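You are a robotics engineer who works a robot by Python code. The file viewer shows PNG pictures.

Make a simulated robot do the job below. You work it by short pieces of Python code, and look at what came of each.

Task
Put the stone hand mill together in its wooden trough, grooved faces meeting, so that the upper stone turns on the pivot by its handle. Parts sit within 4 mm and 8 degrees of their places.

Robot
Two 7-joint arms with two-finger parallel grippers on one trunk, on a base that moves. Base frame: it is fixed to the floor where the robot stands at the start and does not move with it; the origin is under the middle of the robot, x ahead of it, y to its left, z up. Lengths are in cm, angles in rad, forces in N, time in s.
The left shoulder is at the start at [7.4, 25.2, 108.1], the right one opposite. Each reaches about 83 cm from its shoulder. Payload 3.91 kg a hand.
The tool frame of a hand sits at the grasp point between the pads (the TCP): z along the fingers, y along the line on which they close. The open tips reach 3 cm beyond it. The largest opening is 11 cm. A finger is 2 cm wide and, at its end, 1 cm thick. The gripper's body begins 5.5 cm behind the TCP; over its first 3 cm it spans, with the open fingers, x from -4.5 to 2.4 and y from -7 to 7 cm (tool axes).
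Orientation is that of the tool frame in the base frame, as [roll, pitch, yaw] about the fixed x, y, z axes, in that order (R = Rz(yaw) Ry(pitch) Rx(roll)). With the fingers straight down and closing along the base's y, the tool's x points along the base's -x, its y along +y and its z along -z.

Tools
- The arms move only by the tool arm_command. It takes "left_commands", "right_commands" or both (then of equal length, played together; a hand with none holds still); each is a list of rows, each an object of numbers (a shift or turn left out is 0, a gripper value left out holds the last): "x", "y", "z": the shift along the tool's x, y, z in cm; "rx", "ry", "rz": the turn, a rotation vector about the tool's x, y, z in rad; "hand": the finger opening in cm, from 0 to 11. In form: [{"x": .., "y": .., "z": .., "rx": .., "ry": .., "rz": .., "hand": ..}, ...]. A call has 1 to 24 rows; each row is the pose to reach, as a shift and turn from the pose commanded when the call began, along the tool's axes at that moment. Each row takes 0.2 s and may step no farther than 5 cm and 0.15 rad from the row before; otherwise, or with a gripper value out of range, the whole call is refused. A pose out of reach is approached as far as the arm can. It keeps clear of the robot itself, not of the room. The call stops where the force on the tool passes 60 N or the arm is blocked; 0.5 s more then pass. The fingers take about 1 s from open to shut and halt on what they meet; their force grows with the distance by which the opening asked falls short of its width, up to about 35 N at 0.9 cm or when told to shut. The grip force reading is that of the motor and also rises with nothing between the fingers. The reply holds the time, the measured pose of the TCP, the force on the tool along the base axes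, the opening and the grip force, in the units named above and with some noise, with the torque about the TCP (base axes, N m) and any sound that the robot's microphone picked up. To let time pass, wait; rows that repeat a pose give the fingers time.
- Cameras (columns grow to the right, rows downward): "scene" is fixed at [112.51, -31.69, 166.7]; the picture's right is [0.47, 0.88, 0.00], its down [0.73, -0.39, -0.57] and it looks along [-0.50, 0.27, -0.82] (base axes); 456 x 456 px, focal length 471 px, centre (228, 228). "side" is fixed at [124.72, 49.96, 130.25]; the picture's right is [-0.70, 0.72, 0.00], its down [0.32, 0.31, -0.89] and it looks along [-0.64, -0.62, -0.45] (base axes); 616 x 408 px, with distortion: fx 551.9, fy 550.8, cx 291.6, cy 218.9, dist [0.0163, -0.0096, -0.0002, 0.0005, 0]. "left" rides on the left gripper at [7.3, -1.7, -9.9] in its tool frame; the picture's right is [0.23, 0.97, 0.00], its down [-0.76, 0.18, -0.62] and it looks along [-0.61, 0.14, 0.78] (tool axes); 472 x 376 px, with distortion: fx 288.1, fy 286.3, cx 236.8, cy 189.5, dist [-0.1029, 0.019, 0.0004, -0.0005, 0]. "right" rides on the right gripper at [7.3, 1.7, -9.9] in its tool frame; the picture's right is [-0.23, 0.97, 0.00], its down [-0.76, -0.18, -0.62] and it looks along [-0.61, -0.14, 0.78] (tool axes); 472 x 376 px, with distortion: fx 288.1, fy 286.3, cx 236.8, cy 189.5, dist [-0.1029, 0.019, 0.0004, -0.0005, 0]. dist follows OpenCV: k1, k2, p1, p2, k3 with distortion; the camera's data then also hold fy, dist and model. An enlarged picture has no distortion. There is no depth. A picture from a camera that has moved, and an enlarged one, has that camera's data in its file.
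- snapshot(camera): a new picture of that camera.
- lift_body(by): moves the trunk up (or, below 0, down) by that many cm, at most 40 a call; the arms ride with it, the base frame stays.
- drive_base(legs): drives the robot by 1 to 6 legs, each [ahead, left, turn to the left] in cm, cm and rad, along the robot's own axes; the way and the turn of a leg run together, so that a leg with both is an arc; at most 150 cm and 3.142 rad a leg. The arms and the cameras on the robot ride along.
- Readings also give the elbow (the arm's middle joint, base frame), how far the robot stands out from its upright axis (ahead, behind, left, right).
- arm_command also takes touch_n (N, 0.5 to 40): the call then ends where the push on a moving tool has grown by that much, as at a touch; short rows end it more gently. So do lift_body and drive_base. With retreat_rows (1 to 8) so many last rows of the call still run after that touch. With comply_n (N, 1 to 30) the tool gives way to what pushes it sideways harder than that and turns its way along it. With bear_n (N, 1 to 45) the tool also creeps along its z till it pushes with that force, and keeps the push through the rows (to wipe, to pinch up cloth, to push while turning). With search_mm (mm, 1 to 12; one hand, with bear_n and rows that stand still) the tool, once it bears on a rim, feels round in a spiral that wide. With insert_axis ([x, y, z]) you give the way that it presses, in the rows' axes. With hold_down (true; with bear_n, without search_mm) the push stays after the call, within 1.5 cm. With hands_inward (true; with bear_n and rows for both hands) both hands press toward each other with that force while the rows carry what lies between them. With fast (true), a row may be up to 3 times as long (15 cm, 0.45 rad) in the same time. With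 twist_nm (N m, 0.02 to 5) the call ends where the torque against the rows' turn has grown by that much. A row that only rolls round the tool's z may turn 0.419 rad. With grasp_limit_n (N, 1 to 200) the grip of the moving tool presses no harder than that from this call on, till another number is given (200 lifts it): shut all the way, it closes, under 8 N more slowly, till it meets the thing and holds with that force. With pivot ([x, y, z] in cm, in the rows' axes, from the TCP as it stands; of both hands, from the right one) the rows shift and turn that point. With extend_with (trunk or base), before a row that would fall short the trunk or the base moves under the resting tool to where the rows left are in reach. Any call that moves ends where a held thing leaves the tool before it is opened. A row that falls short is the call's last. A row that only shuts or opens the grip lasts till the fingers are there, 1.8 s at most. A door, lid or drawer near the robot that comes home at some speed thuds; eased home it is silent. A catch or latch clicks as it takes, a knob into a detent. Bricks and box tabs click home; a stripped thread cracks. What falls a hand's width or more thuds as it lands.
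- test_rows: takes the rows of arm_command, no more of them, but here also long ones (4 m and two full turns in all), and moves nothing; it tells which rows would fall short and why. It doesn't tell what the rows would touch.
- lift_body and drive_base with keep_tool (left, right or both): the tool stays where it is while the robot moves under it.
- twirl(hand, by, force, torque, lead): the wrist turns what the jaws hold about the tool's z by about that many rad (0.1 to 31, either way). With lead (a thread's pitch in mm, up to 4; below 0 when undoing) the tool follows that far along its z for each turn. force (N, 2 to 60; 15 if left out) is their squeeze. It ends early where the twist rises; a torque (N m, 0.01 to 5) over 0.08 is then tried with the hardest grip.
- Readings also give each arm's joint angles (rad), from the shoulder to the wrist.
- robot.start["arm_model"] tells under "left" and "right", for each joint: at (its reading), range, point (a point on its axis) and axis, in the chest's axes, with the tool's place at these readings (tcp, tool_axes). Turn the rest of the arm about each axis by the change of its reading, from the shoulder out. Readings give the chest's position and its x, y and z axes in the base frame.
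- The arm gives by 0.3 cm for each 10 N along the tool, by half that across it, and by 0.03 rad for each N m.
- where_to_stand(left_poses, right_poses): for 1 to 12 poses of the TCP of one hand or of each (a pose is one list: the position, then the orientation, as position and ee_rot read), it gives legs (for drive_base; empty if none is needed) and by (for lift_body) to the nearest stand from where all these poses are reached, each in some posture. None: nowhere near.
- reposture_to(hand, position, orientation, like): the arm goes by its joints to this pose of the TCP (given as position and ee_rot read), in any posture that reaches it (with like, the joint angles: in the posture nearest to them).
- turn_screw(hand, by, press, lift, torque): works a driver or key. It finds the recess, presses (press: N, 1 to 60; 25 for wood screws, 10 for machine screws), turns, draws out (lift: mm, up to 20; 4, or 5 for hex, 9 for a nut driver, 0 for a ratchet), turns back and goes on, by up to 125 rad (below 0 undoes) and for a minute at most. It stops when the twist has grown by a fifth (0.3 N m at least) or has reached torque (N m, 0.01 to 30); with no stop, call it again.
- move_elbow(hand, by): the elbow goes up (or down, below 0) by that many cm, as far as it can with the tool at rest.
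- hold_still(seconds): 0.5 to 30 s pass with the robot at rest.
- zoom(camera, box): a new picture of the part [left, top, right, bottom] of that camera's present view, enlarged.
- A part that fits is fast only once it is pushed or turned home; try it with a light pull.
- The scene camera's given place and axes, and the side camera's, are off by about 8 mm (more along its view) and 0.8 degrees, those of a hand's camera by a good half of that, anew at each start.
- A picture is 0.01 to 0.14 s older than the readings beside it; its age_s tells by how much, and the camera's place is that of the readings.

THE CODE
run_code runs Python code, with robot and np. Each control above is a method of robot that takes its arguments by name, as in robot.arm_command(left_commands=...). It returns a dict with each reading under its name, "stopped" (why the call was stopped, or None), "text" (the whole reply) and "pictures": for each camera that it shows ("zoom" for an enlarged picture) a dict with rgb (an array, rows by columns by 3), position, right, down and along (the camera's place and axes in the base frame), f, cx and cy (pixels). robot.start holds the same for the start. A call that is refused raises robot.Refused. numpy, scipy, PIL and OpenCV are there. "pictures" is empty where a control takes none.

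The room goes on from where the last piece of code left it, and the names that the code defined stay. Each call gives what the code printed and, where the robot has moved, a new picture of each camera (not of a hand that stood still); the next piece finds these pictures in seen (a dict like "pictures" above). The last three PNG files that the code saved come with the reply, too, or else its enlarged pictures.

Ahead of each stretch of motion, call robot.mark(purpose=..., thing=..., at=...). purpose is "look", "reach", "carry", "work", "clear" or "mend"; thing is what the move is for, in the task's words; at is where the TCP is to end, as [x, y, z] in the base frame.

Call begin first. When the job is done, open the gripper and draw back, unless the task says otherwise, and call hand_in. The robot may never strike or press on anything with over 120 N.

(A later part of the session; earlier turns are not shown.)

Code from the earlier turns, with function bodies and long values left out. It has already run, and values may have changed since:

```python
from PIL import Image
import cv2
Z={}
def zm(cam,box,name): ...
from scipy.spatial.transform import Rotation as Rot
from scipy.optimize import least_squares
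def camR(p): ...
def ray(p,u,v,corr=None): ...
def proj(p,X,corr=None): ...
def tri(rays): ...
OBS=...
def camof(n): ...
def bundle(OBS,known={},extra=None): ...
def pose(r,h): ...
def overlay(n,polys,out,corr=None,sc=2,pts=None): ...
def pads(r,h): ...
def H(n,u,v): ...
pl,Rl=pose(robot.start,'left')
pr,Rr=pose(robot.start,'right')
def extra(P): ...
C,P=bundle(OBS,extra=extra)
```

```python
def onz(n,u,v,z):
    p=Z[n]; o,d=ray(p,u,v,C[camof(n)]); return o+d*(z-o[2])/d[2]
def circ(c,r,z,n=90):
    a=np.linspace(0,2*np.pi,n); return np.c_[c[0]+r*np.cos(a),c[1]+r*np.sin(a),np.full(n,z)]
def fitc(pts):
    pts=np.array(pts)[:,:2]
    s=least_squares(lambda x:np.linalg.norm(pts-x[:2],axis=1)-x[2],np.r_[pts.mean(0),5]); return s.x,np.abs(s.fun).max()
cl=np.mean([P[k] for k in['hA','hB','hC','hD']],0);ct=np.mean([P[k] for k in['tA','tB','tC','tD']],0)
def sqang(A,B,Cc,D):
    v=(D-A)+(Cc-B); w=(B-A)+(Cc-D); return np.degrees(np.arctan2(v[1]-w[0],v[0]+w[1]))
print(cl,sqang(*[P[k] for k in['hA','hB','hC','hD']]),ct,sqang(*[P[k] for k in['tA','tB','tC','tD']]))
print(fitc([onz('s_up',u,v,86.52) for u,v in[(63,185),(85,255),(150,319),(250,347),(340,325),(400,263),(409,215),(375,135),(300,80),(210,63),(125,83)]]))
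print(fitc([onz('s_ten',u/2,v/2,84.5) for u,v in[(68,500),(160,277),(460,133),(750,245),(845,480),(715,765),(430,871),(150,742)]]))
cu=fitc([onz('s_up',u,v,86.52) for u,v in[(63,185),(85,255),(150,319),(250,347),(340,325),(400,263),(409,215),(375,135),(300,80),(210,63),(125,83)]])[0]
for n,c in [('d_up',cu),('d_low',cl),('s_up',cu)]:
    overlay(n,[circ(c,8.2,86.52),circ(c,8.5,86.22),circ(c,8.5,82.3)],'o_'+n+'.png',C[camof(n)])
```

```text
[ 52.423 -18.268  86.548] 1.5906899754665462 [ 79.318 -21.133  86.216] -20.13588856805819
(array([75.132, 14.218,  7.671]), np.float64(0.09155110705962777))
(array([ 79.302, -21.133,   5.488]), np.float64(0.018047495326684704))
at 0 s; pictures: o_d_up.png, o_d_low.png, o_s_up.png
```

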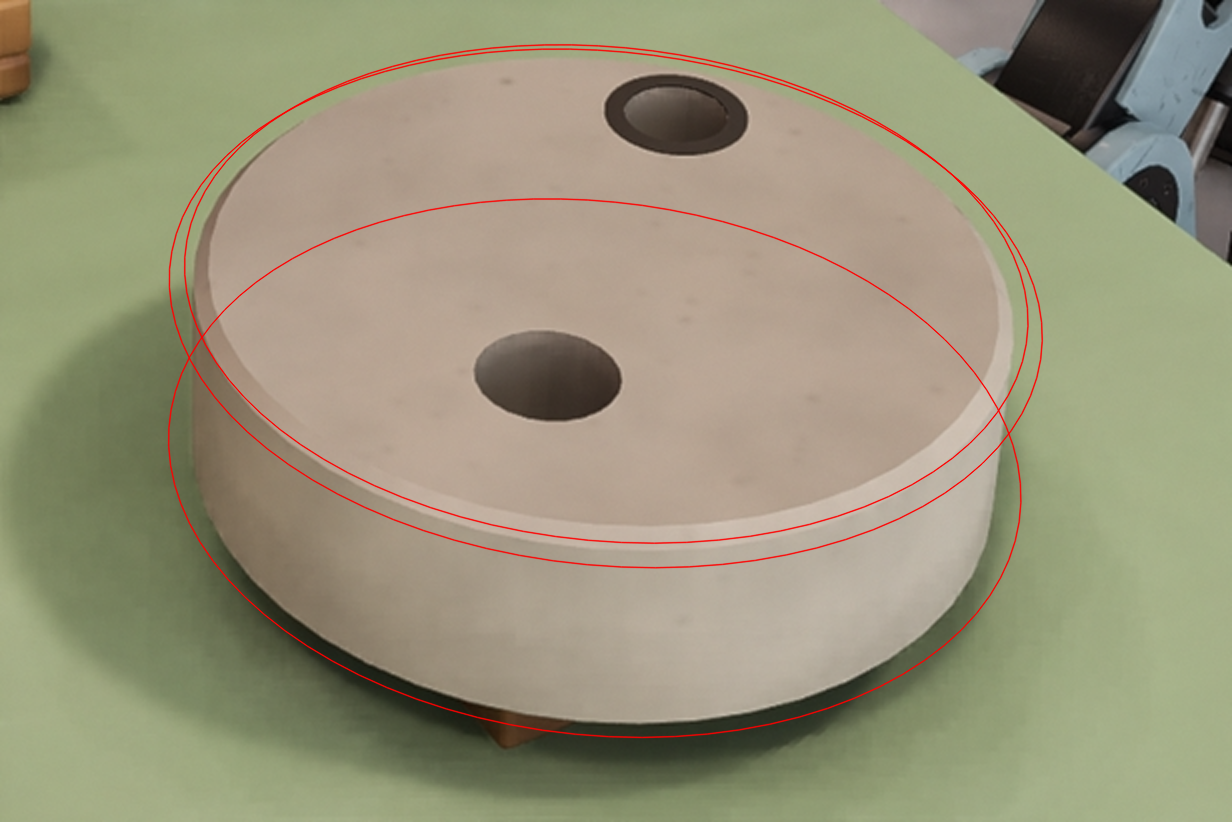

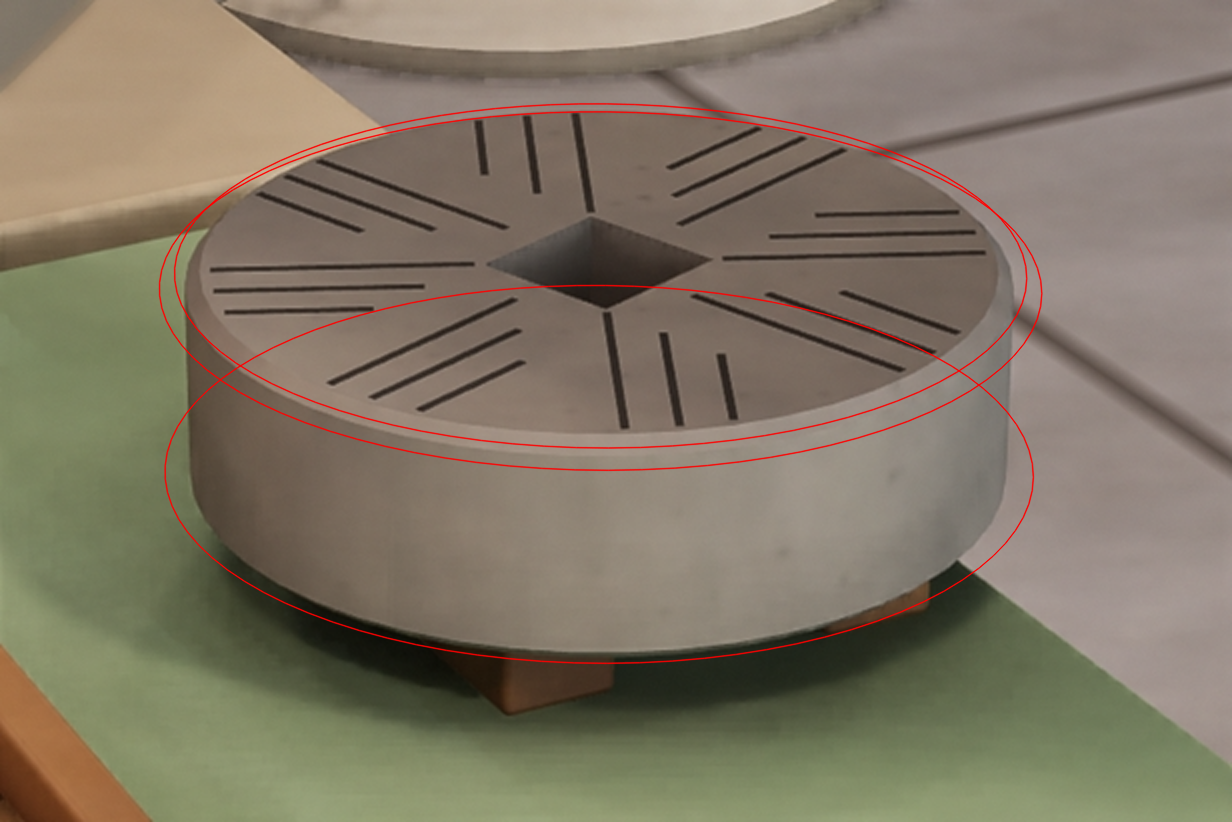

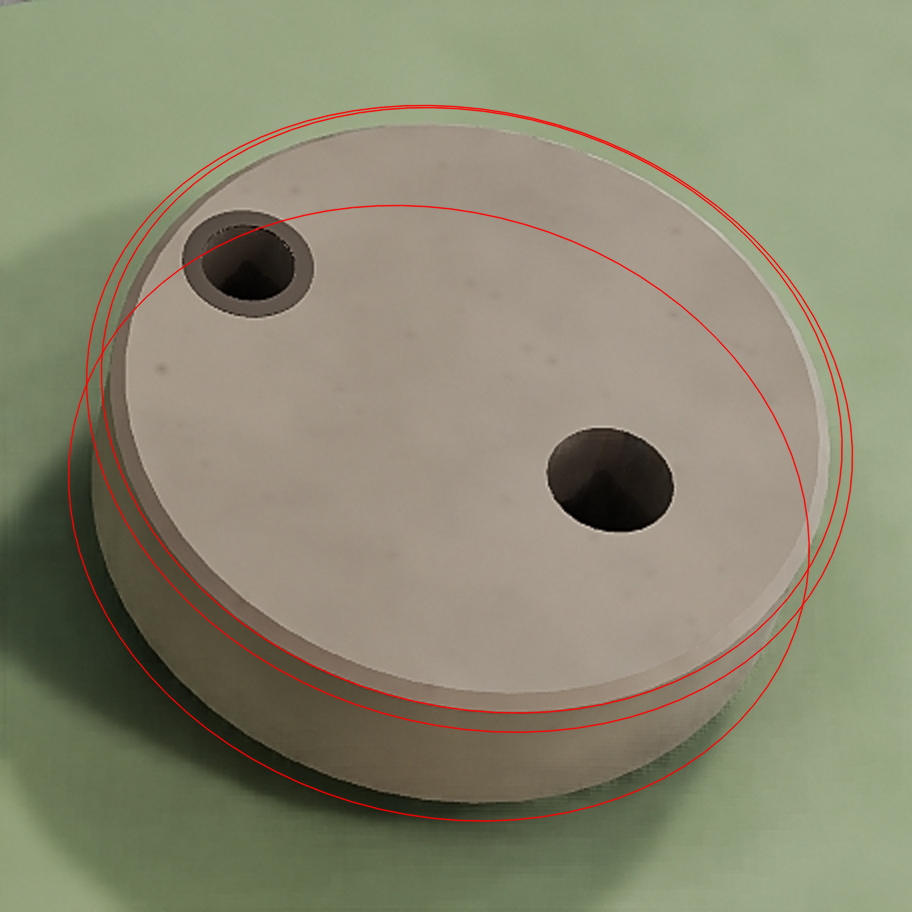

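```python
Z['s0']=robot.start['pictures']['scene'];Z['d0']=robot.start['pictures']['side'];Z['r0']=robot.start['pictures']['right'];Z['l0']=robot.start['pictures']['left']
for uv in[(66,220),(250,188),(455,159),(66,450),(300,438),(56,222)]: print(uv,onz('s0',*uv,80))
print('knee',tri([ray(Z['s0'],197,168,C['scene']),ray(Z['d0'],508,332,C['side'])]))
print('chest low',tri([ray(Z['s0'],123,46,C['scene']),ray(Z['d0'],476,115,C['side'])]))
def Rz(a): return Rot.from_euler('z',a).as_matrix()
TILT=np.radians(20)
def hold_poses(c,ang,gap=0,tilt=None):
    # c: contact-plane centre; ang: heading (squeeze line is at right angles to it)
    tilt=TILT if tilt is None else tilt
    out={}
    for h,s in(('left',1),('right',-1)):
        n=s*np.array([-np.sin(ang),np.cos(ang),0]);up=np.array([0,0,1.])
        z=-up*np.cos(tilt)-n*np.sin(tilt); x=n*np.cos(tilt)-up*np.sin(tilt); R=np.c_[x,np.cross(z,x),z]
        out[h]=(np.array(c,float)+n*(5.75+gap)-R@np.array([-.95,0,2.9]),R)
    return out
def p6(pR): return [float(v) for v in np.r_[pR[0],Rot.from_matrix(pR[1]).as_euler('xyz')]]
A=hold_poses([cl[0],cl[1],83.8],np.radians(-9));B=hold_poses([ct[0],ct[1],86.3],np.radians(-31));U=hold_poses([cu[0],cu[1],83.8],np.radians(0));B2=hold_poses([ct[0],ct[1],95],np.radians(-31))
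for S in([A],[A,B],[U,B2],[A,B,U,B2]):
    r=robot.where_to_stand(left_poses=[p6(s['left']) for s in S],right_poses=[p6(s['right']) for s in S]);print(r['text'])
zm('side',[380,130,616,408],'d_body');zm('scene',[80,60,250,230],'s_body');
```

```text
(66, 220) [ 40.679 -34.071  80.   ]
(250, 188) [52.966  6.709 80.   ]
(455, 159) [69.62  54.943 80.   ]
(66, 450) [ 86.728 -48.839  80.   ]
(300, 438) [104.163 -13.397  80.   ]
(56, 222) [ 40.11  -36.212  80.   ]
knee (array([10.887, 11.281, 44.097]), [0.61, 0.61])
chest low (array([10.361, -5.009, 95.979]), [0.29, 0.29])
legs: [[7.5, 0.0, 0.0]]
by: 0.0
legs: [[30.0, 7.5, 0.0], [0.0, 0.0, -0.524]]
by: 0.0
legs: [[37.5, 0.0, 0.0], [0.0, 0.0, -0.262]]
by: 10.0
legs: [[30.0, 7.5, 0.0], [0.0, 0.0, -0.524]]
by: 0.0
d_body (411, 616, 3) {'position': array([124.72,  49.96, 130.25]), 'right': array([-0.696,  0.718,  0.   ]), 'down': array([ 0.323,  0.313, -0.893]), 'along': array([-0.641, -0.622, -0.45 ]), 'f': 815.2, 'cx': 127.4, 'cy': 131.3, 'age_s': 0.045}
s_body (456, 456, 3) {'position': array([112.51, -31.69, 166.7 ]), 'right': array([0.473, 0.881, 0.   ]), 'down': array([ 0.726, -0.39 , -0.566]), 'along': array([-0.499,  0.268, -0.824]), 'f': 1263.6, 'cx': 397.0, 'cy': 450.6, 'age_s': 0.048}
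at 0 s; pictures: scene, side, d_body.png, s_body.png
```

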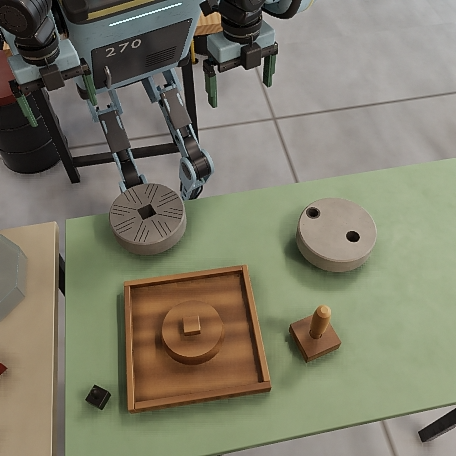

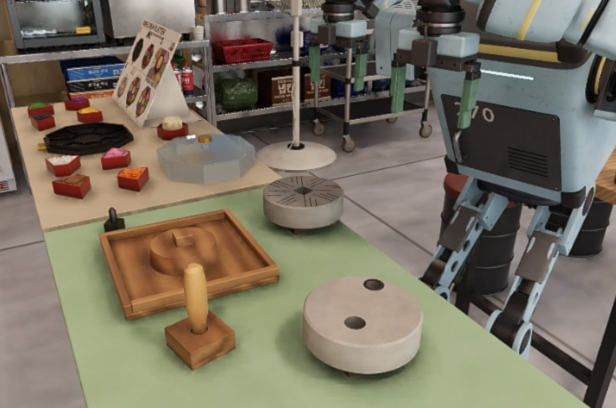

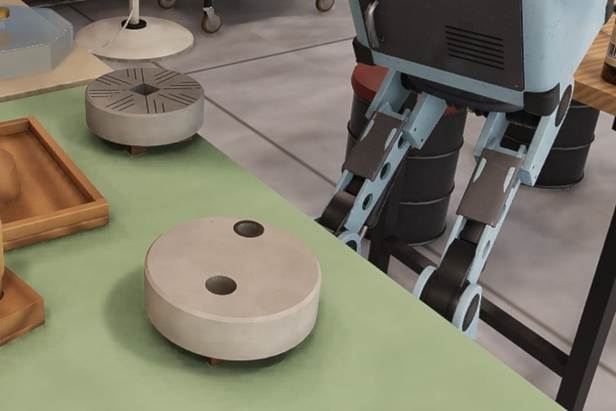

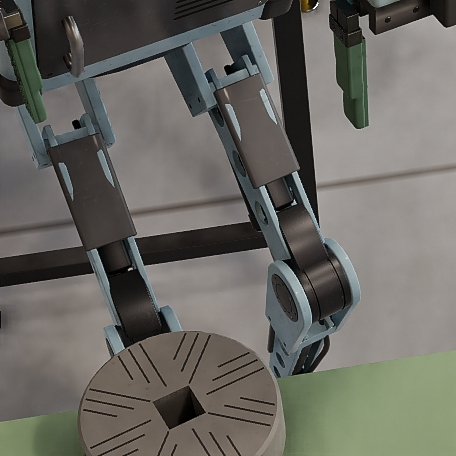

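```python
AM=robot.start['arm_model']
def fk(h,q,full=False):
    m=AM[h];R=np.eye(3);t=np.zeros(3);pts=[];axs=[]
    for i in range(7):
        a=np.array(m['axis'][i]);a=a/np.linalg.norm(a);p=np.array(m['point'][i])
        pts.append(R@p+t);axs.append(R@a)
        Ri=cv2.Rodrigues(a*(q[i]-m['at'][i]))[0]
        t=t+R@(p-Ri@p);R=R@Ri
    T=R@np.array(m['tcp'])+t;RT=R@np.array(m['tool_axes']).T
    return (T,RT,np.array(pts),np.array(axs)) if full else (T,RT)
def chest(r): return np.array(r['chest position']),np.array(r['chest axes']).T
cp0,cR0=chest(robot.start)
for h in('left','right'):
    T,R=fk(h,robot.start[h+'_joint angles']);print(cp0+cR0@T,Rot.from_matrix(cR0@R).as_euler('xyz'))
def ik(h,pR,ch,q0,it=60,mid=0.0):
    p=ch[1].T@(pR[0]-ch[0]);R=ch[1].T@pR[1];q=np.array(q0,float);rg=np.array(AM[h]['range'])
    for _ in range(it):
        T,RT,pts,axs=fk(h,q,True)
        e=np.r_[(p-T)/30,cv2.Rodrigues(R@RT.T)[0].ravel()]
        if np.linalg.norm(e)<1e-4 and _>3: break
        J=np.r_[np.cross(axs,T-pts).T/30,axs.T]
        Ji=J.T@np.linalg.inv(J@J.T+1e-3*np.eye(6))
        g=np.clip(rg[:,0]+.4-q,0,None)-np.clip(q-rg[:,1]+.4,0,None)
        dq=Ji@e+(np.eye(7)-Ji@J)@(0.3*g)
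        q=np.clip(q+dq*min(1,.3/np.abs(dq).max()),rg[:,0]+.02,rg[:,1]-.02)
    return q,np.linalg.norm(e),np.minimum(q-rg[:,0],rg[:,1]-q).min(),ch[0]+ch[1]@pts[3]
def interp(a,b,s):
    return (a[0]+(b[0]-a[0])*s, a[1]@Rot.from_rotvec(Rot.from_matrix(a[1].T@b[1]).as_rotvec()*s).as_matrix())
def sim(h,poses,ch,q,names):
    for a,b,n in zip(poses[:-1],poses[1:],names):
        mm=9;ee=0
        for s in np.linspace(0,1,9)[1:]:
            q,e,m,el=ik(h,interp(a,b,s),ch,q);mm=min(mm,m);ee=max(ee,e)
        print(' ',h,n,q.round(2),'err %.3f marg %.2f'%(ee,mm),el.round(0))
    return q
for (bx,by,bh) in[(30,0,-18),(31,3,-20)]:
  for tl in(20,35):
    TILT=np.radians(tl);print(bx,by,bh,tl)
    Rb=Rz(np.radians(bh));tb=np.array([bx,by,0]);ch=(tb+Rb@cp0,Rb@cR0)
    S=[hold_poses([cl[0],cl[1],83.8],np.radians(-12)),hold_poses([ct[0],ct[1],86.3],np.radians(-34)),hold_poses([cu[0],cu[1],83.8],np.radians(0)),hold_poses([ct[0],ct[1],91],np.radians(-25))]
    for h in('left','right'):
        p,R=pose(robot.start,h)
        sim(h,[(tb+Rb@p,Rb@R)]+[s[h] for s in S],ch,robot.start[h+'_joint angles'],['low','tr','up','tr2'])
```

```text
[ 49.349   5.801 108.243] [ 3.14 -0.    3.14]
[ 34.951 -25.6   106.105] [-3.141 -0.    -3.141]
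30 0 -18 20
  left low [ 2.06  0.25 -1.69  2.42 -1.94  1.26 -2.39] err 0.000 marg 0.09 [ 78.  17. 106.]
  left tr [ 1.88  0.33 -1.27  1.42 -1.57  1.51 -2.98] err 0.962 marg 0.02 [ 78.  20. 102.]
  left up [ 1.45  1.62 -1.07  2.32 -1.47  1.14 -2.98] err 0.848 marg 0.02 [ 57.  53. 109.]
  left tr2 [ 1.93  0.37 -1.21  1.53 -1.57  1.56 -2.98] err 0.720 marg 0.02 [ 78.  21. 103.]
  right low [-0.2   2.28  0.44  2.49 -1.63  0.56 -2.98] err 0.531 marg 0.02 [ 38. -55. 123.]
  right tr [-0.92  2.42  1.38  1.88 -1.47  1.09 -2.98] err 0.401 marg 0.02 [ 49. -53. 111.]
  right up [-1.02  2.55  1.43  1.82 -1.58  1.06 -2.98] err 1.281 marg 0.02 [ 52. -51. 108.]
  right tr2 [-1.01  2.44  1.65  1.79 -1.42  1.32 -2.98] err 1.137 marg 0.02 [ 49. -53. 109.]
30 0 -18 35
  left low [ 1.91  0.44 -1.71  2.49 -2.25  1.11 -2.41] err 0.065 marg 0.02 [ 78.  23. 101.]
  left tr [ 1.67  0.35 -0.99  1.41 -1.57  1.52 -2.98] err 1.088 marg 0.02 [76. 21. 96.]
  left up [ 0.29  0.91  0.44  2.25 -1.56  1.64 -2.98] err 0.985 marg 0.02 [51. 48. 89.]
  left tr2 [ 1.72  0.41 -0.98  1.57 -1.57  1.49 -2.98] err 0.867 marg 0.02 [77. 23. 98.]
  right low [-0.8   1.77  0.99  2.49 -1.52  0.78 -2.98] err 0.853 marg 0.02 [ 28. -60. 109.]
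  right tr [-0.99  2.28  1.38  1.95 -1.45  0.82 -2.98] err 0.700 marg 0.02 [ 45. -56. 109.]
  right up [-1.1   2.55  1.42  1.8  -1.53  0.77 -2.98] err 1.199 marg 0.02 [ 52. -51. 106.]
  right tr2 [-1.13  2.31  1.74  1.84 -1.35  1.12 -2.98] err 1.056 marg 0.02 [ 46. -55. 106.]
31 3 -20 20
  left low [ 2.07  0.18 -1.7   2.36 -1.94  1.26 -2.34] err 0.000 marg 0.16 [ 79.  15. 106.]
  left tr [ 1.9   0.31 -1.29  1.41 -1.57  1.49 -2.98] err 0.911 marg 0.02 [ 79.  20. 102.]
  left up [ 1.71  1.61 -1.33  2.39 -1.52  1.13 -2.98] err 0.786 marg 0.02 [ 60.  55. 108.]
  left tr2 [ 1.95  0.34 -1.24  1.52 -1.57  1.53 -2.98] err 0.668 marg 0.02 [ 80.  21. 104.]
  right low [-0.68  1.9   0.99  2.49 -1.6   1.01 -2.98] err 0.696 marg 0.02 [ 31. -57. 111.]
  right tr [-0.95  2.39  1.42  1.86 -1.46  1.12 -2.98] err 0.543 marg 0.02 [ 47. -52. 110.]
  right up [-1.02  2.55  1.44  1.84 -1.56  1.06 -2.98] err 1.239 marg 0.02 [ 51. -49. 108.]
  right tr2 [-1.04  2.42  1.68  1.77 -1.41  1.36 -2.98] err 1.102 marg 0.02 [ 48. -51. 108.]
31 3 -20 35
  left low [ 1.94  0.34 -1.73  2.48 -2.28  1.13 -2.32] err 0.000 marg 0.03 [ 79.  21. 102.]
  left tr [ 1.69  0.34 -1.03  1.42 -1.57  1.47 -2.98] err 1.035 marg 0.02 [78. 22. 96.]
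  left up [ 0.2   0.95  0.45  2.33 -1.57  1.53 -2.98] err 0.923 marg 0.02 [53. 51. 90.]
  left tr2 [ 1.75  0.41 -1.03  1.58 -1.57  1.44 -2.98] err 0.773 marg 0.02 [79. 24. 98.]
  right low [-0.87  1.71  1.08  2.49 -1.42  0.87 -2.98] err 0.967 marg 0.02 [ 25. -56. 108.]
  right tr [-1.06  2.25  1.47  1.92 -1.41  0.89 -2.98] err 0.830 marg 0.02 [ 43. -54. 107.]
  right up [-1.12  2.55  1.44  1.81 -1.5   0.8  -2.98] err 1.175 marg 0.02 [ 51. -49. 105.]
  right tr2 [-1.13  2.3   1.79  1.8  -1.31  1.16 -2.98] err 1.041 marg 0.02 [ 44. -53. 106.]
at 0 s; pictures: none, as the robot has not moved
```

```python
def hold_poses(c,ang,gap=0,tilt=None):
    tilt=TILT if tilt is None else tilt
    out={}
    for h,s in(('left',1),('right',-1)):
        n=s*np.array([-np.sin(ang),np.cos(ang),0]);up=np.array([0,0,1.])
        z=-up*np.cos(tilt)-n*np.sin(tilt); x=-(n*np.cos(tilt)-up*np.sin(tilt)); R=np.c_[x,np.cross(z,x),z]
        out[h]=(np.array(c,float)+n*(5.75+gap)-R@np.array([.95,0,2.9]),R)
    return out
RD=np.diag([-1.,1,-1])
def down(p,yaw): return (np.array(p,float),Rz(np.radians(yaw))@RD)
for (bx,by,bh) in[(27,0,-18),(27,-2,-10)]:
  for tl in(35,45):
    TILT=np.radians(tl);print(bx,by,bh,tl)
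    Rb=Rz(np.radians(bh));tb=np.array([bx,by,0]);ch=(tb+Rb@cp0,Rb@cR0)
    S=[hold_poses([cl[0],cl[1],83.8],np.radians(-12)),hold_poses([ct[0],ct[1],86.3],np.radians(-34)),hold_poses([cu[0],cu[1],83.8],np.radians(0)),hold_poses([ct[0],ct[1],91],np.radians(-25))]
    for h in('left','right'):
        p,R=pose(robot.start,h)
        ex=[down([90.85,-1.5,90],-25),down([74,-20,100],-40)] if h=='left' else [down([81.6,-41,86],-35),down([79.3,-21,92],-2)]
        sim(h,[(tb+Rb@p,Rb@R)]+[s[h] for s in S]+ex,ch,robot.start[h+'_joint angles'],['low','tr','up','tr2','e1','e2'])
```

```text
27 0 -18 35
  left low [ 1.96  0.51 -1.73  2.48 -2.18  1.02  0.62] err 0.000 marg 0.03 [ 75.  25. 103.]
  left tr [ 2.04  0.41 -1.59  1.26 -1.07  1.2  -1.12] err 0.000 marg 0.13 [ 75.  22. 106.]
  left up [ 2.01  1.65 -1.71  2.14 -1.2   0.96 -0.95] err 0.000 marg 0.37 [ 52.  53. 108.]
  left tr2 [ 2.12  0.49 -1.57  1.44 -1.12  1.14 -0.85] err 0.000 marg 0.37 [ 75.  25. 108.]
  left e1 [ 2.19  0.51 -1.68  1.33 -1.49  1.52 -2.45] err 0.000 marg 0.47 [ 75.  25. 110.]
  left e2 [ 2.36  0.06 -1.57  1.36 -1.33  1.64 -2.23] err 0.000 marg 0.37 [ 72.  11. 116.]
  right low [-0.29  2.17  0.4   2.49 -1.3   0.41 -0.68] err 0.043 marg 0.02 [ 34. -57. 119.]
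  right tr [-0.77  2.41  1.09  1.83 -1.21  0.65 -0.42] err 0.000 marg 0.07 [ 45. -54. 114.]
  right up [-1.06  2.55  1.4   1.71 -1.45  0.81 -0.3 ] err 1.077 marg 0.02 [ 49. -51. 107.]
  right tr2 [-0.82  2.4   1.29  1.71 -1.07  0.9  -0.67] err 0.901 marg 0.02 [ 45. -54. 113.]
  right e1 [-0.94  2.55  1.29  1.16 -1.4   1.39 -2.2 ] err 0.244 marg 0.02 [ 49. -51. 110.]
  right e2 [-0.89  2.55  1.45  1.49 -1.43  1.5  -2.22] err 0.589 marg 0.02 [ 49. -51. 112.]
27 0 -18 45
  left low [ 1.77  0.63 -1.66  2.49 -2.34  0.92  0.53] err 0.034 marg 0.02 [73. 30. 98.]
  left tr [ 1.96  0.44 -1.53  1.22 -0.95  1.17 -1.25] err 0.000 marg 0.11 [ 75.  23. 104.]
  left up [ 1.84  1.68 -1.63  2.08 -0.93  0.84 -1.24] err 0.000 marg 0.43 [ 52.  54. 108.]
  left tr2 [ 2.02  0.55 -1.5   1.44 -1.04  1.07 -0.96] err 0.000 marg 0.42 [ 75.  26. 106.]
  left e1 [ 2.18  0.51 -1.65  1.33 -1.51  1.54 -2.45] err 0.000 marg 0.44 [ 75.  25. 110.]
  left e2 [ 2.35  0.06 -1.56  1.36 -1.34  1.64 -2.22] err 0.000 marg 0.36 [ 72.  11. 116.]
  right low [-0.3   2.1   0.31  2.46 -0.84  0.33 -1.26] err 0.000 marg 0.05 [ 32. -58. 118.]
  right tr [-0.65  2.42  0.84  1.85 -0.74  0.36 -0.86] err 0.000 marg 0.11 [ 44. -54. 116.]
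  right up [-1.09  2.55  1.37  1.69 -1.32  0.63 -0.49] err 0.992 marg 0.02 [ 49. -51. 106.]
  right tr2 [-0.82  2.34  1.22  1.73 -0.87  0.74 -0.88] err 0.814 marg 0.02 [ 43. -55. 112.]
  right e1 [-0.94  2.55  1.29  1.16 -1.4   1.39 -2.2 ] err 0.244 marg 0.02 [ 49. -51. 110.]
  right e2 [-0.89  2.55  1.45  1.49 -1.43  1.5  -2.22] err 0.589 marg 0.02 [ 49. -51. 112.]
27 -2 -10 35
  left low [ 2.    0.44 -1.75  2.42 -2.08  0.95  0.49] err 0.000 marg 0.09 [ 71.  27. 104.]
  left tr [ 2.04  0.21 -1.58  1.08 -1.05  1.27 -1.22] err 0.000 marg 0.21 [ 72.  20. 106.]
  left up [ 2.01  1.44 -1.68  2.03 -1.17  1.   -0.99] err 0.000 marg 0.48 [ 52.  52. 107.]
  left tr2 [ 2.11  0.31 -1.57  1.29 -1.09  1.19 -0.95] err 0.000 marg 0.49 [ 72.  23. 108.]
  left e1 [ 2.19  0.31 -1.69  1.15 -1.47  1.52 -2.57] err 0.000 marg 0.44 [ 72.  23. 110.]
  left e2 [ 2.37 -0.08 -1.57  1.25 -1.33  1.63 -2.33] err 0.000 marg 0.32 [ 69.  10. 116.]
  right low [-0.02  2.17  0.04  2.49 -1.53  0.27 -0.46] err 0.309 marg 0.02 [ 38. -57. 122.]
  right tr [-0.51  2.33  0.76  1.99 -1.18  0.46 -0.33] err 0.164 marg 0.02 [ 48. -55. 118.]
  right up [-1.04  2.55  1.38  1.73 -1.48  0.79 -0.23] err 0.892 marg 0.02 [ 56. -49. 107.]
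  right tr2 [-0.77  2.2   1.25  1.88 -1.17  0.87 -0.52] err 0.702 marg 0.02 [ 47. -57. 113.]
  right e1 [-0.85  2.45  1.17  1.38 -1.37  1.32 -2.07] err 0.000 marg 0.11 [ 53. -52. 112.]
  right e2 [-0.87  2.55  1.43  1.58 -1.42  1.49 -2.14] err 0.309 marg 0.02 [ 56. -49. 112.]
27 -2 -10 45
  left low [ 1.82  0.56 -1.69  2.45 -2.22  0.84  0.4 ] err 0.000 marg 0.07 [69. 31. 99.]
  left tr [ 1.96  0.24 -1.52  1.03 -0.94  1.26 -1.34] err 0.000 marg 0.18 [ 72.  21. 103.]
  left up [ 1.84  1.47 -1.57  1.97 -0.95  0.92 -1.23] err 0.000 marg 0.54 [ 50.  53. 106.]
  left tr2 [ 2.03  0.36 -1.5   1.29 -1.    1.14 -1.06] err 0.000 marg 0.54 [ 72.  25. 106.]
  left e1 [ 2.18  0.31 -1.67  1.15 -1.48  1.52 -2.57] err 0.000 marg 0.43 [ 72.  23. 110.]
  left e2 [ 2.36 -0.08 -1.56  1.25 -1.33  1.64 -2.33] err 0.000 marg 0.32 [ 69.  10. 116.]
  right low [-0.02  1.98 -0.05  2.49 -1.12  0.26 -1.02] err 0.191 marg 0.02 [ 34. -60. 118.]
  right tr [-0.48  2.3   0.63  2.01 -0.81  0.23 -0.75] err 0.074 marg 0.02 [ 47. -55. 118.]
  right up [-1.07  2.55  1.34  1.71 -1.37  0.59 -0.39] err 0.800 marg 0.02 [ 56. -49. 106.]
  right tr2 [-0.78  2.14  1.18  1.9  -1.    0.69 -0.72] err 0.606 marg 0.02 [ 45. -58. 112.]
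  right e1 [-0.85  2.45  1.17  1.38 -1.37  1.32 -2.07] err 0.000 marg 0.11 [ 53. -52. 112.]
  right e2 [-0.87  2.55  1.43  1.58 -1.42  1.49 -2.14] err 0.309 marg 0.02 [ 56. -49. 112.]
at 0 s; pictures: none, as the robot has not moved
```

```python
TILT=np.radians(35)
for (bx,by,bh) in[(24,0,-18),(25,3,-18),(25,2,-12),(26,5,-18)]:
    print(bx,by,bh)
    Rb=Rz(np.radians(bh));tb=np.array([bx,by,0]);ch=(tb+Rb@cp0,Rb@cR0)
    S=[hold_poses([cl[0],cl[1],83.8],np.radians(-12)),hold_poses([ct[0],ct[1],86.3],np.radians(-34)),hold_poses([cu[0],cu[1],83.8],np.radians(0)),hold_poses([ct[0],ct[1],91],np.radians(-25))]
    for h in('left','right'):
        p,R=pose(robot.start,h)
        ex=[down([90.85,-1.5,90],-25),down([74,-20,100],-40)] if h=='left' else [down([81.6,-41,86],-35),down([79.3,-21,92],-2)]
        sim(h,[(tb+Rb@p,Rb@R) if h=='left' else S[0][h]]+[s[h] for s in S]+ex,ch,robot.start[h+'_joint angles'] if h=='left' else [2,.9,-1.6,2.3,-1.5,1,-.7],['low','tr','up','tr2','e1','e2'])
```

```text
24 0 -18
  left low [ 1.97  0.57 -1.72  2.42 -2.09  0.96  0.49] err 0.000 marg 0.09 [ 72.  27. 104.]
  left tr [ 2.03  0.35 -1.56  1.09 -1.06  1.27 -1.22] err 0.000 marg 0.21 [ 72.  20. 105.]
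  left up [ 1.97  1.58 -1.65  2.04 -1.16  0.98 -0.99] err 0.000 marg 0.48 [ 52.  52. 108.]
  left tr2 [ 2.1   0.45 -1.54  1.29 -1.11  1.2  -0.94] err 0.000 marg 0.48 [ 72.  23. 108.]
  left e1 [ 2.18  0.45 -1.67  1.16 -1.49  1.53 -2.56] err 0.000 marg 0.44 [ 72.  23. 110.]
  left e2 [ 2.35  0.05 -1.59  1.25 -1.34  1.64 -2.33] err 0.000 marg 0.36 [ 69.  10. 116.]
  right low [ 1.92  1.21 -1.64  2.42 -1.49  0.92 -0.56] err 0.000 marg 0.09 [ 28. -59. 105.]
  right tr [ 2.01  0.72 -1.56  1.7  -1.43  0.94 -0.39] err 0.000 marg 0.17 [ 43. -53. 105.]
  right up [ 1.95 -0.14 -1.57  1.18 -1.37  1.03 -0.68] err 0.000 marg 0.26 [ 56. -29. 103.]
  right tr2 [ 2.05  0.68 -1.48  1.57 -1.27  1.12 -0.63] err 0.000 marg 0.39 [ 44. -53. 107.]
  right e1 [ 2.09  0.36 -1.64  0.91 -1.54  1.49 -2.3 ] err 0.000 marg 0.49 [ 51. -45. 107.]
  right e2 [ 2.19  0.16 -1.6   1.19 -1.5   1.58 -2.39] err 0.000 marg 0.43 [ 54. -39. 110.]
25 3 -18
  left low [ 1.99  0.45 -1.72  2.36 -2.11  0.97  0.56] err 0.000 marg 0.16 [ 73.  26. 104.]
  left tr [ 2.03  0.28 -1.56  1.04 -1.07  1.26 -1.19] err 0.000 marg 0.26 [ 73.  20. 105.]
  left up [ 1.99  1.54 -1.67  2.11 -1.23  0.94 -0.87] err 0.000 marg 0.41 [ 54.  55. 107.]
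  left tr2 [ 2.1   0.38 -1.55  1.26 -1.12  1.18 -0.9 ] err 0.000 marg 0.43 [ 73.  24. 108.]
  left e1 [ 2.18  0.38 -1.68  1.13 -1.48  1.53 -2.52] err 0.000 marg 0.45 [ 73.  24. 110.]
  left e2 [ 2.35 -0.05 -1.59  1.14 -1.34  1.65 -2.34] err 0.000 marg 0.36 [ 69.  10. 116.]
  right low [ 1.92  1.31 -1.63  2.41 -1.4   0.94 -0.71] err 0.000 marg 0.10 [ 25. -57. 106.]
  right tr [ 2.02  0.8  -1.57  1.71 -1.39  0.95 -0.47] err 0.000 marg 0.18 [ 42. -52. 106.]
  right up [ 1.96 -0.03 -1.58  1.3  -1.36  1.01 -0.65] err 0.000 marg 0.37 [ 57. -30. 103.]
  right tr2 [ 2.06  0.75 -1.48  1.58 -1.23  1.13 -0.69] err 0.000 marg 0.49 [ 43. -51. 107.]
  right e1 [ 2.09  0.42 -1.65  0.92 -1.53  1.49 -2.35] err 0.000 marg 0.49 [ 51. -44. 107.]
  right e2 [ 2.19  0.25 -1.6   1.27 -1.5   1.58 -2.4 ] err 0.000 marg 0.43 [ 54. -39. 111.]
25 2 -12
  left low [ 2.01  0.37 -1.73  2.3  -2.04  0.93  0.47] err 0.000 marg 0.22 [ 71.  28. 104.]
  left tr [ 2.02  0.1  -1.54  0.85 -1.07  1.32 -1.28] err 0.000 marg 0.33 [ 70.  18. 105.]
  left up [ 1.98  1.37 -1.64  2.02 -1.21  0.97 -0.89] err 0.000 marg 0.49 [ 53.  54. 107.]
  left tr2 [ 2.1   0.22 -1.53  1.11 -1.1   1.23 -0.99] err 0.000 marg 0.52 [ 71.  22. 108.]
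  left e1 [ 2.18  0.21 -1.68  0.96 -1.46  1.53 -2.62] err 0.000 marg 0.38 [ 71.  22. 110.]
  left e2 [ 2.36 -0.18 -1.59  1.01 -1.33  1.65 -2.43] err 0.000 marg 0.22 [ 66.  10. 116.]
  right low [ 1.91  1.47 -1.65  2.49 -1.45  0.9  -0.67] err 0.022 marg 0.02 [ 26. -58. 107.]
  right tr [ 2.01  0.96 -1.57  1.84 -1.43  0.93 -0.38] err 0.000 marg 0.08 [ 43. -54. 106.]
  right up [ 1.97  0.09 -1.59  1.43 -1.41  0.98 -0.54] err 0.000 marg 0.50 [ 59. -31. 103.]
  right tr2 [ 2.06  0.92 -1.49  1.72 -1.26  1.1  -0.62] err 0.000 marg 0.62 [ 44. -53. 107.]
  right e1 [ 2.09  0.63 -1.63  1.14 -1.55  1.49 -2.23] err 0.000 marg 0.50 [ 51. -47. 107.]
  right e2 [ 2.18  0.41 -1.59  1.42 -1.51  1.59 -2.3 ] err 0.000 marg 0.42 [ 56. -41. 110.]
26 5 -18
  left low [ 2.    0.37 -1.73  2.32 -2.12  0.98  0.61] err 0.000 marg 0.20 [ 74.  26. 104.]
  left tr [ 2.03  0.23 -1.56  1.03 -1.08  1.24 -1.16] err 0.000 marg 0.29 [ 74.  21. 105.]
  left up [ 2.01  1.51 -1.69  2.16 -1.28  0.91 -0.78] err 0.000 marg 0.36 [ 56.  56. 107.]
  left tr2 [ 2.11  0.33 -1.55  1.24 -1.13  1.16 -0.87] err 0.000 marg 0.39 [ 74.  24. 108.]
  left e1 [ 2.19  0.34 -1.68  1.13 -1.47  1.52 -2.48] err 0.000 marg 0.45 [ 74.  24. 110.]
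  left e2 [ 2.36 -0.11 -1.59  1.07 -1.34  1.65 -2.34] err 0.000 marg 0.29 [ 69.  10. 116.]
  right low [ 1.92  1.39 -1.63  2.4  -1.35  0.96 -0.81] err 0.000 marg 0.11 [ 24. -55. 106.]
  right tr [ 2.02  0.85 -1.57  1.72 -1.36  0.96 -0.52] err 0.000 marg 0.18 [ 41. -51. 106.]
  right up [ 1.97  0.04 -1.59  1.39 -1.36  1.   -0.64] err 0.000 marg 0.44 [ 57. -30. 103.]
  right tr2 [ 2.06  0.8  -1.49  1.6  -1.21  1.14 -0.73] err 0.000 marg 0.56 [ 43. -50. 107.]
  right e1 [ 2.09  0.47 -1.65  0.95 -1.54  1.49 -2.37] err 0.000 marg 0.49 [ 51. -43. 107.]
  right e2 [ 2.19  0.32 -1.61  1.33 -1.5   1.58 -2.41] err 0.000 marg 0.43 [ 54. -39. 111.]
at 0 s; pictures: none, as the robot has not moved
```

```python
ANG_L=np.radians(-11)
G=hold_poses([cl[0],cl[1],84.0],ANG_L)
robot.mark(purpose='reach',thing='lower stone',at=[float(v) for v in G['right'][0]])
r=robot.drive_base(legs=[[24.7,6.9,-0.336]]);print(r['text']);last=r
```

```text
t: 2.2
left_position: [74.17, -7.87, 108.18]
left_ee_rot: [-3.14, -0.001, 2.809]
left_wrist_force: [0.5, 0.0, 0.0]
left_wrist_torque: [-0.01, 0.03, -0.01]
left_opening: 10.99
left_gripper_force: 0.0
left_joint angles: [2.391, 0.328, -1.365, 1.552, -1.302, 1.864, -1.852]
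left_elbow: [72.36, 21.55, 117.79]
right_position: [50.19, -32.88, 106.06]
right_ee_rot: [3.14, 0.001, 2.809]
right_wrist_force: [1.0, -0.6, 0.0]
right_wrist_torque: [0.01, 0.01, -0.02]
right_opening: 11.0
right_gripper_force: 0.0
right_joint angles: [0.361, 2.361, 0.56, 2.279, -0.794, 1.274, -2.25]
right_elbow: [23.51, -47.12, 132.14]
trunk travel left (down, up): [-34.5, 16.9]
robot x, y, heading: [25.69, 2.32, -0.329]
stands out: [54.0, 30.7, 40.1, 55.2]
chest position: [30.98, 0.78, 109.17]
chest axes: [[0.8097, -0.2785, -0.5166], [0.3252, 0.9457, -0.0001], [0.4885, -0.1679, 0.8562]]
at 2 s; pictures: scene, right, left, side
```

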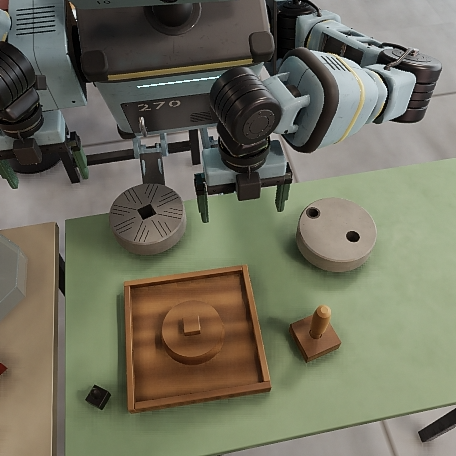

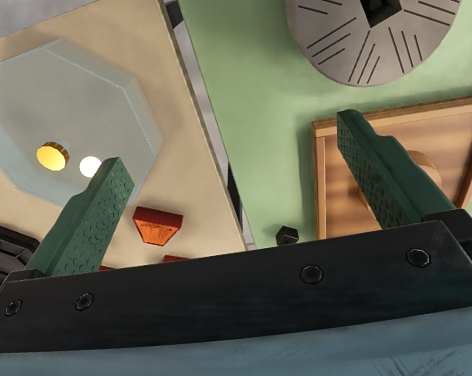

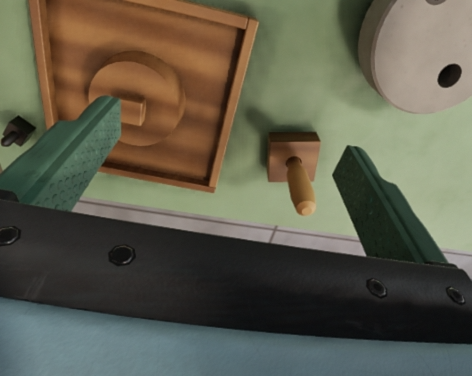

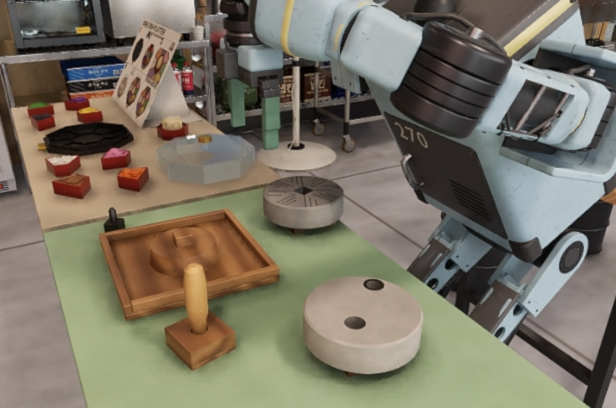

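```python
def zm(cam,box,name,save=False):
    r=robot.zoom(camera=cam,box=[int(b) for b in box])
    p=r['pictures']['zoom']; Z[name]=p
    if save: overlay(name,[],name+'.png')
    return p
def cross(X,s=.3): return [[X-np.array([s,0,0]),X+np.array([s,0,0])],[X-np.array([0,s,0]),X+np.array([0,s,0])]]
zm('left',[225,115,365,227],'l_han');zm('left',[65,45,205,157],'l_ten');zm('scene',[185,125,305,245],'s_lg2')
overlay('l_han',sum([cross(P[k]) for k in['htop','b1','b2','b3']],[]),'o1.png',C['left'])
overlay('l_ten',[[P[k] for k in['tA','tB','tC','tD','tA']],circ(ct,5.49,84.5)],'o2.png',C['left'])
overlay('s_lg2',pads(last,'left'),'o3.png',C['scene'])
```

```text
at 2 s; pictures: o1.png, o2.png, o3.png
```

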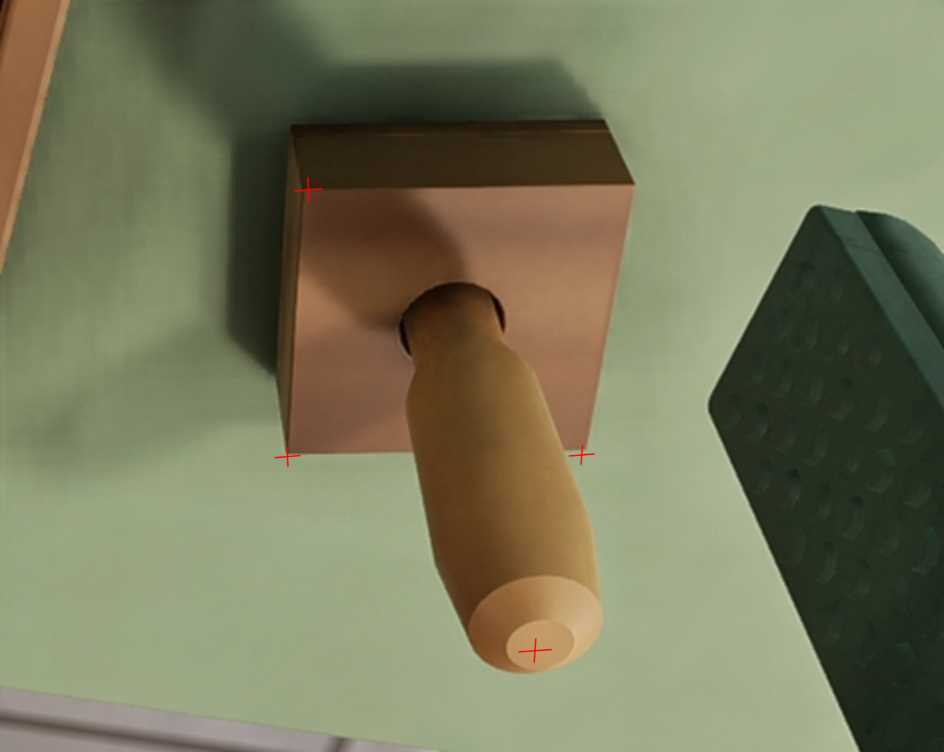

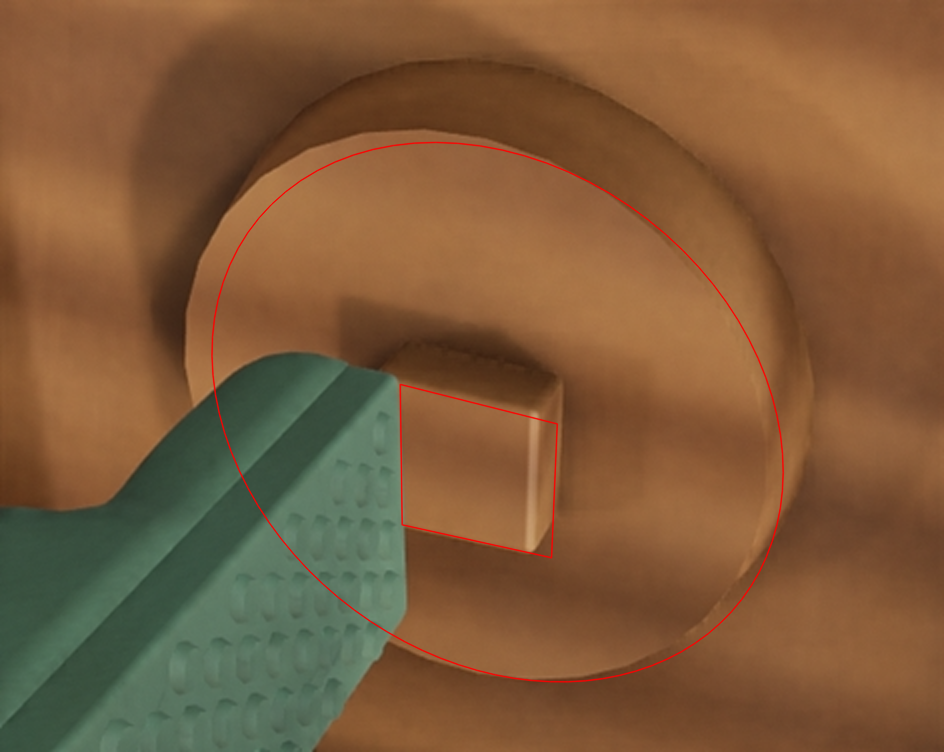

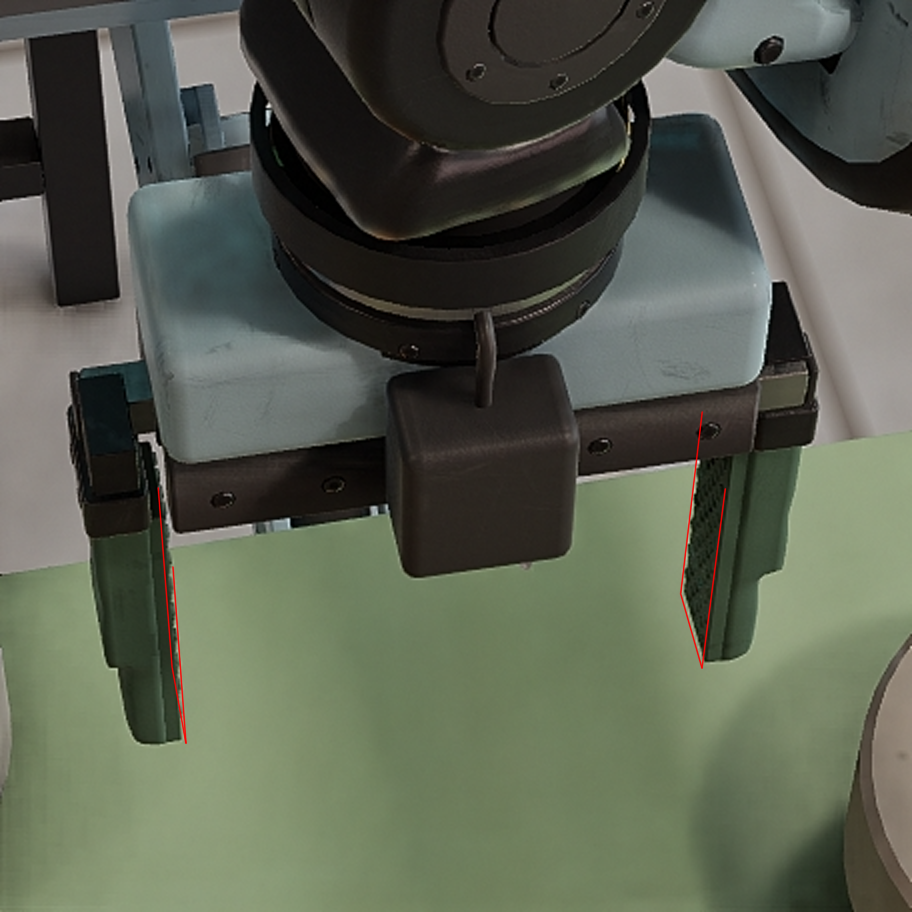

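```python
KEYS=['x','y','z','rx','ry','rz']
def row(p0,pR,hand=None):
    d=dict(zip(KEYS,[float(v) for v in np.r_[p0[1].T@(pR[0]-p0[0]),Rot.from_matrix(p0[1].T@pR[1]).as_rotvec()]]))
    if hand is not None: d['hand']=float(hand)
    return d
def show(r,hands=('left','right')):
    global last; last=r
    print('t',r['t'],'stopped:',r['stopped'])
    for h in hands: print(h,r[h+'_position'],r[h+'_ee_rot'],'F',r[h+'_wrist_force'],'T',r[h+'_wrist_torque'],'open',r[h+'_opening'],r[h+'_gripper_force'],'q',r[h+'_joint angles'])
    skip=('t:','left_','right_','trunk travel','robot x','stands out','chest ')
    for l in r['text'].split('\n'):
        if not l.startswith(skip) or 'mean' in l: print('  |',l)
def L(v): return [float(x) for x in v]
PRE=hold_poses([cl[0],cl[1],96.5],ANG_L,gap=3.5)
q,e,m,el=ik('right',PRE['right'],chest(last),[2,1.2,-1.6,2.3,-1.5,1,-.7]);print(q,e,m,el,PRE['right'][0])
q0=np.array(last['right_joint angles']);ch=chest(last)
for s in np.linspace(0,1,9):
    T,RT,pts,_=fk('right',q0+(q-q0)*s,True);print(ch[0]+ch[1]@T,(ch[1]@RT)[:,2],ch[0]+ch[1]@pts[3])
```

```text
[ 2.19   1.385 -1.434  2.373 -1.002  1.246 -0.75 ] 9.506962238525298e-05 0.14040768437277906 [ 22.455 -56.951 109.247] [ 50.192 -29.745  98.331]
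[ 50.312 -32.804 106.086] [ 0.001  0.001 -1.   ] [ 23.755 -46.95  132.044]
[ 48.431 -37.196 106.684] [ 0.088  0.061 -0.994] [ 17.848 -48.373 129.597]
[ 46.707 -39.94  106.095] [ 0.171  0.149 -0.974] [ 13.426 -49.801 125.751]
[ 45.809 -41.    104.631] [ 0.241  0.253 -0.937] [ 10.882 -51.273 121.123]
[ 45.964 -40.487 102.84 ] [ 0.284  0.362 -0.888] [ 10.359 -52.775 116.433]
[ 46.959 -38.647 101.214] [ 0.29   0.463 -0.838] [ 11.722 -54.231 112.401]
[ 48.307 -35.869  99.99 ] [ 0.256  0.539 -0.802] [ 14.588 -55.518 109.629]
[ 49.494 -32.688  99.108] [ 0.191  0.576 -0.795] [ 18.388 -56.478 108.525]
[ 50.194 -29.749  98.33 ] [ 0.109  0.563 -0.819] [ 22.455 -56.951 109.247]
at 2 s; pictures: none, as the robot has not moved
```

```python
robot.mark(purpose='reach',thing='lower stone',at=L(G['right'][0]))
pp=p6(PRE['right'])
show(robot.reposture_to(hand='right',position=pp[:3],orientation=pp[3:],like=L(q)))
from scipy.interpolate import PchipInterpolator
def bez(ctrl,s):
    c=[np.array(x,float) for x in ctrl]
    while len(c)>1: c=[a+(b-a)*s for a,b in zip(c[:-1],c[1:])]
    return c[0]
def curve(a,b,via=(),n=10,rot=(0,1),ease=True):
    # Bezier path a->b, even steps by length (eased), turning between the fractions in rot
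    ss=np.linspace(0,1,200);pts=np.array([bez([a[0],*via,b[0]],s) for s in ss])
    d=np.r_[0,np.cumsum(np.linalg.norm(np.diff(pts,axis=0),axis=1))]+1e-9*ss;d/=d[-1]
    out=[]
    for i in range(1,n+1):
        t=i/n;u=0.5*t+0.5*(3*t*t-2*t**3) if ease else t
        out.append((bez([a[0],*via,b[0]],np.interp(u,d,ss)),interp(a,b,np.clip((t-rot[0])/(rot[1]-rot[0]),0,1))[1]))
    return out
def steps(a,path):
    ps=[a]+path
    return round(max(np.linalg.norm(x[0]-y[0]) for x,y in zip(ps,ps[1:])),2),round(max(Rot.from_matrix(x[1].T@y[1]).magnitude() for x,y in zip(ps,ps[1:])),3)
UP=np.array([0,0,1.])
G1=hold_poses([cl[0],cl[1],84.0],ANG_L,gap=0.6)
cur={h:pose(last,h) for h in('left','right')}
nL=np.array([-np.sin(ANG_L),np.cos(ANG_L),0])
path={'left':curve(cur['left'],G1['left'],[G1['left'][0]+nL*4+UP*16],n=15,rot=(0,.87)),
      'right':curve(cur['right'],G1['right'],[G1['right'][0]-nL*1.5+UP*5],n=15)}
rows={h:[row(cur[h],x) for x in path[h]] for h in path}
print([steps(cur[h],path[h]) for h in path])
print(robot.test_rows(left_commands=rows['left'],right_commands=rows['right'])['text'])
```

```text
t 6.7 stopped: None
left [74.09, -7.84, 108.25] [-3.14, -0.001, 2.809] F [0.1, -0.4, -0.5] T [0.0, -0.01, 0.04] open 10.99 0.0 q [2.395, 0.328, -1.365, 1.55, -1.3, 1.864, -1.852]
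right [50.29, -29.74, 98.37] [-3.138, -0.614, 1.376] F [-1.0, 0.0, 0.2] T [0.02, 0.02, 0.01] open 11.0 0.0 q [2.133, 1.381, -1.37, 2.367, -1.0, 1.257, -0.745]
[(np.float64(2.7), 0.137), (np.float64(1.07), 0.0)]
every row is in reach
at 7 s; pictures: scene, right, side
```

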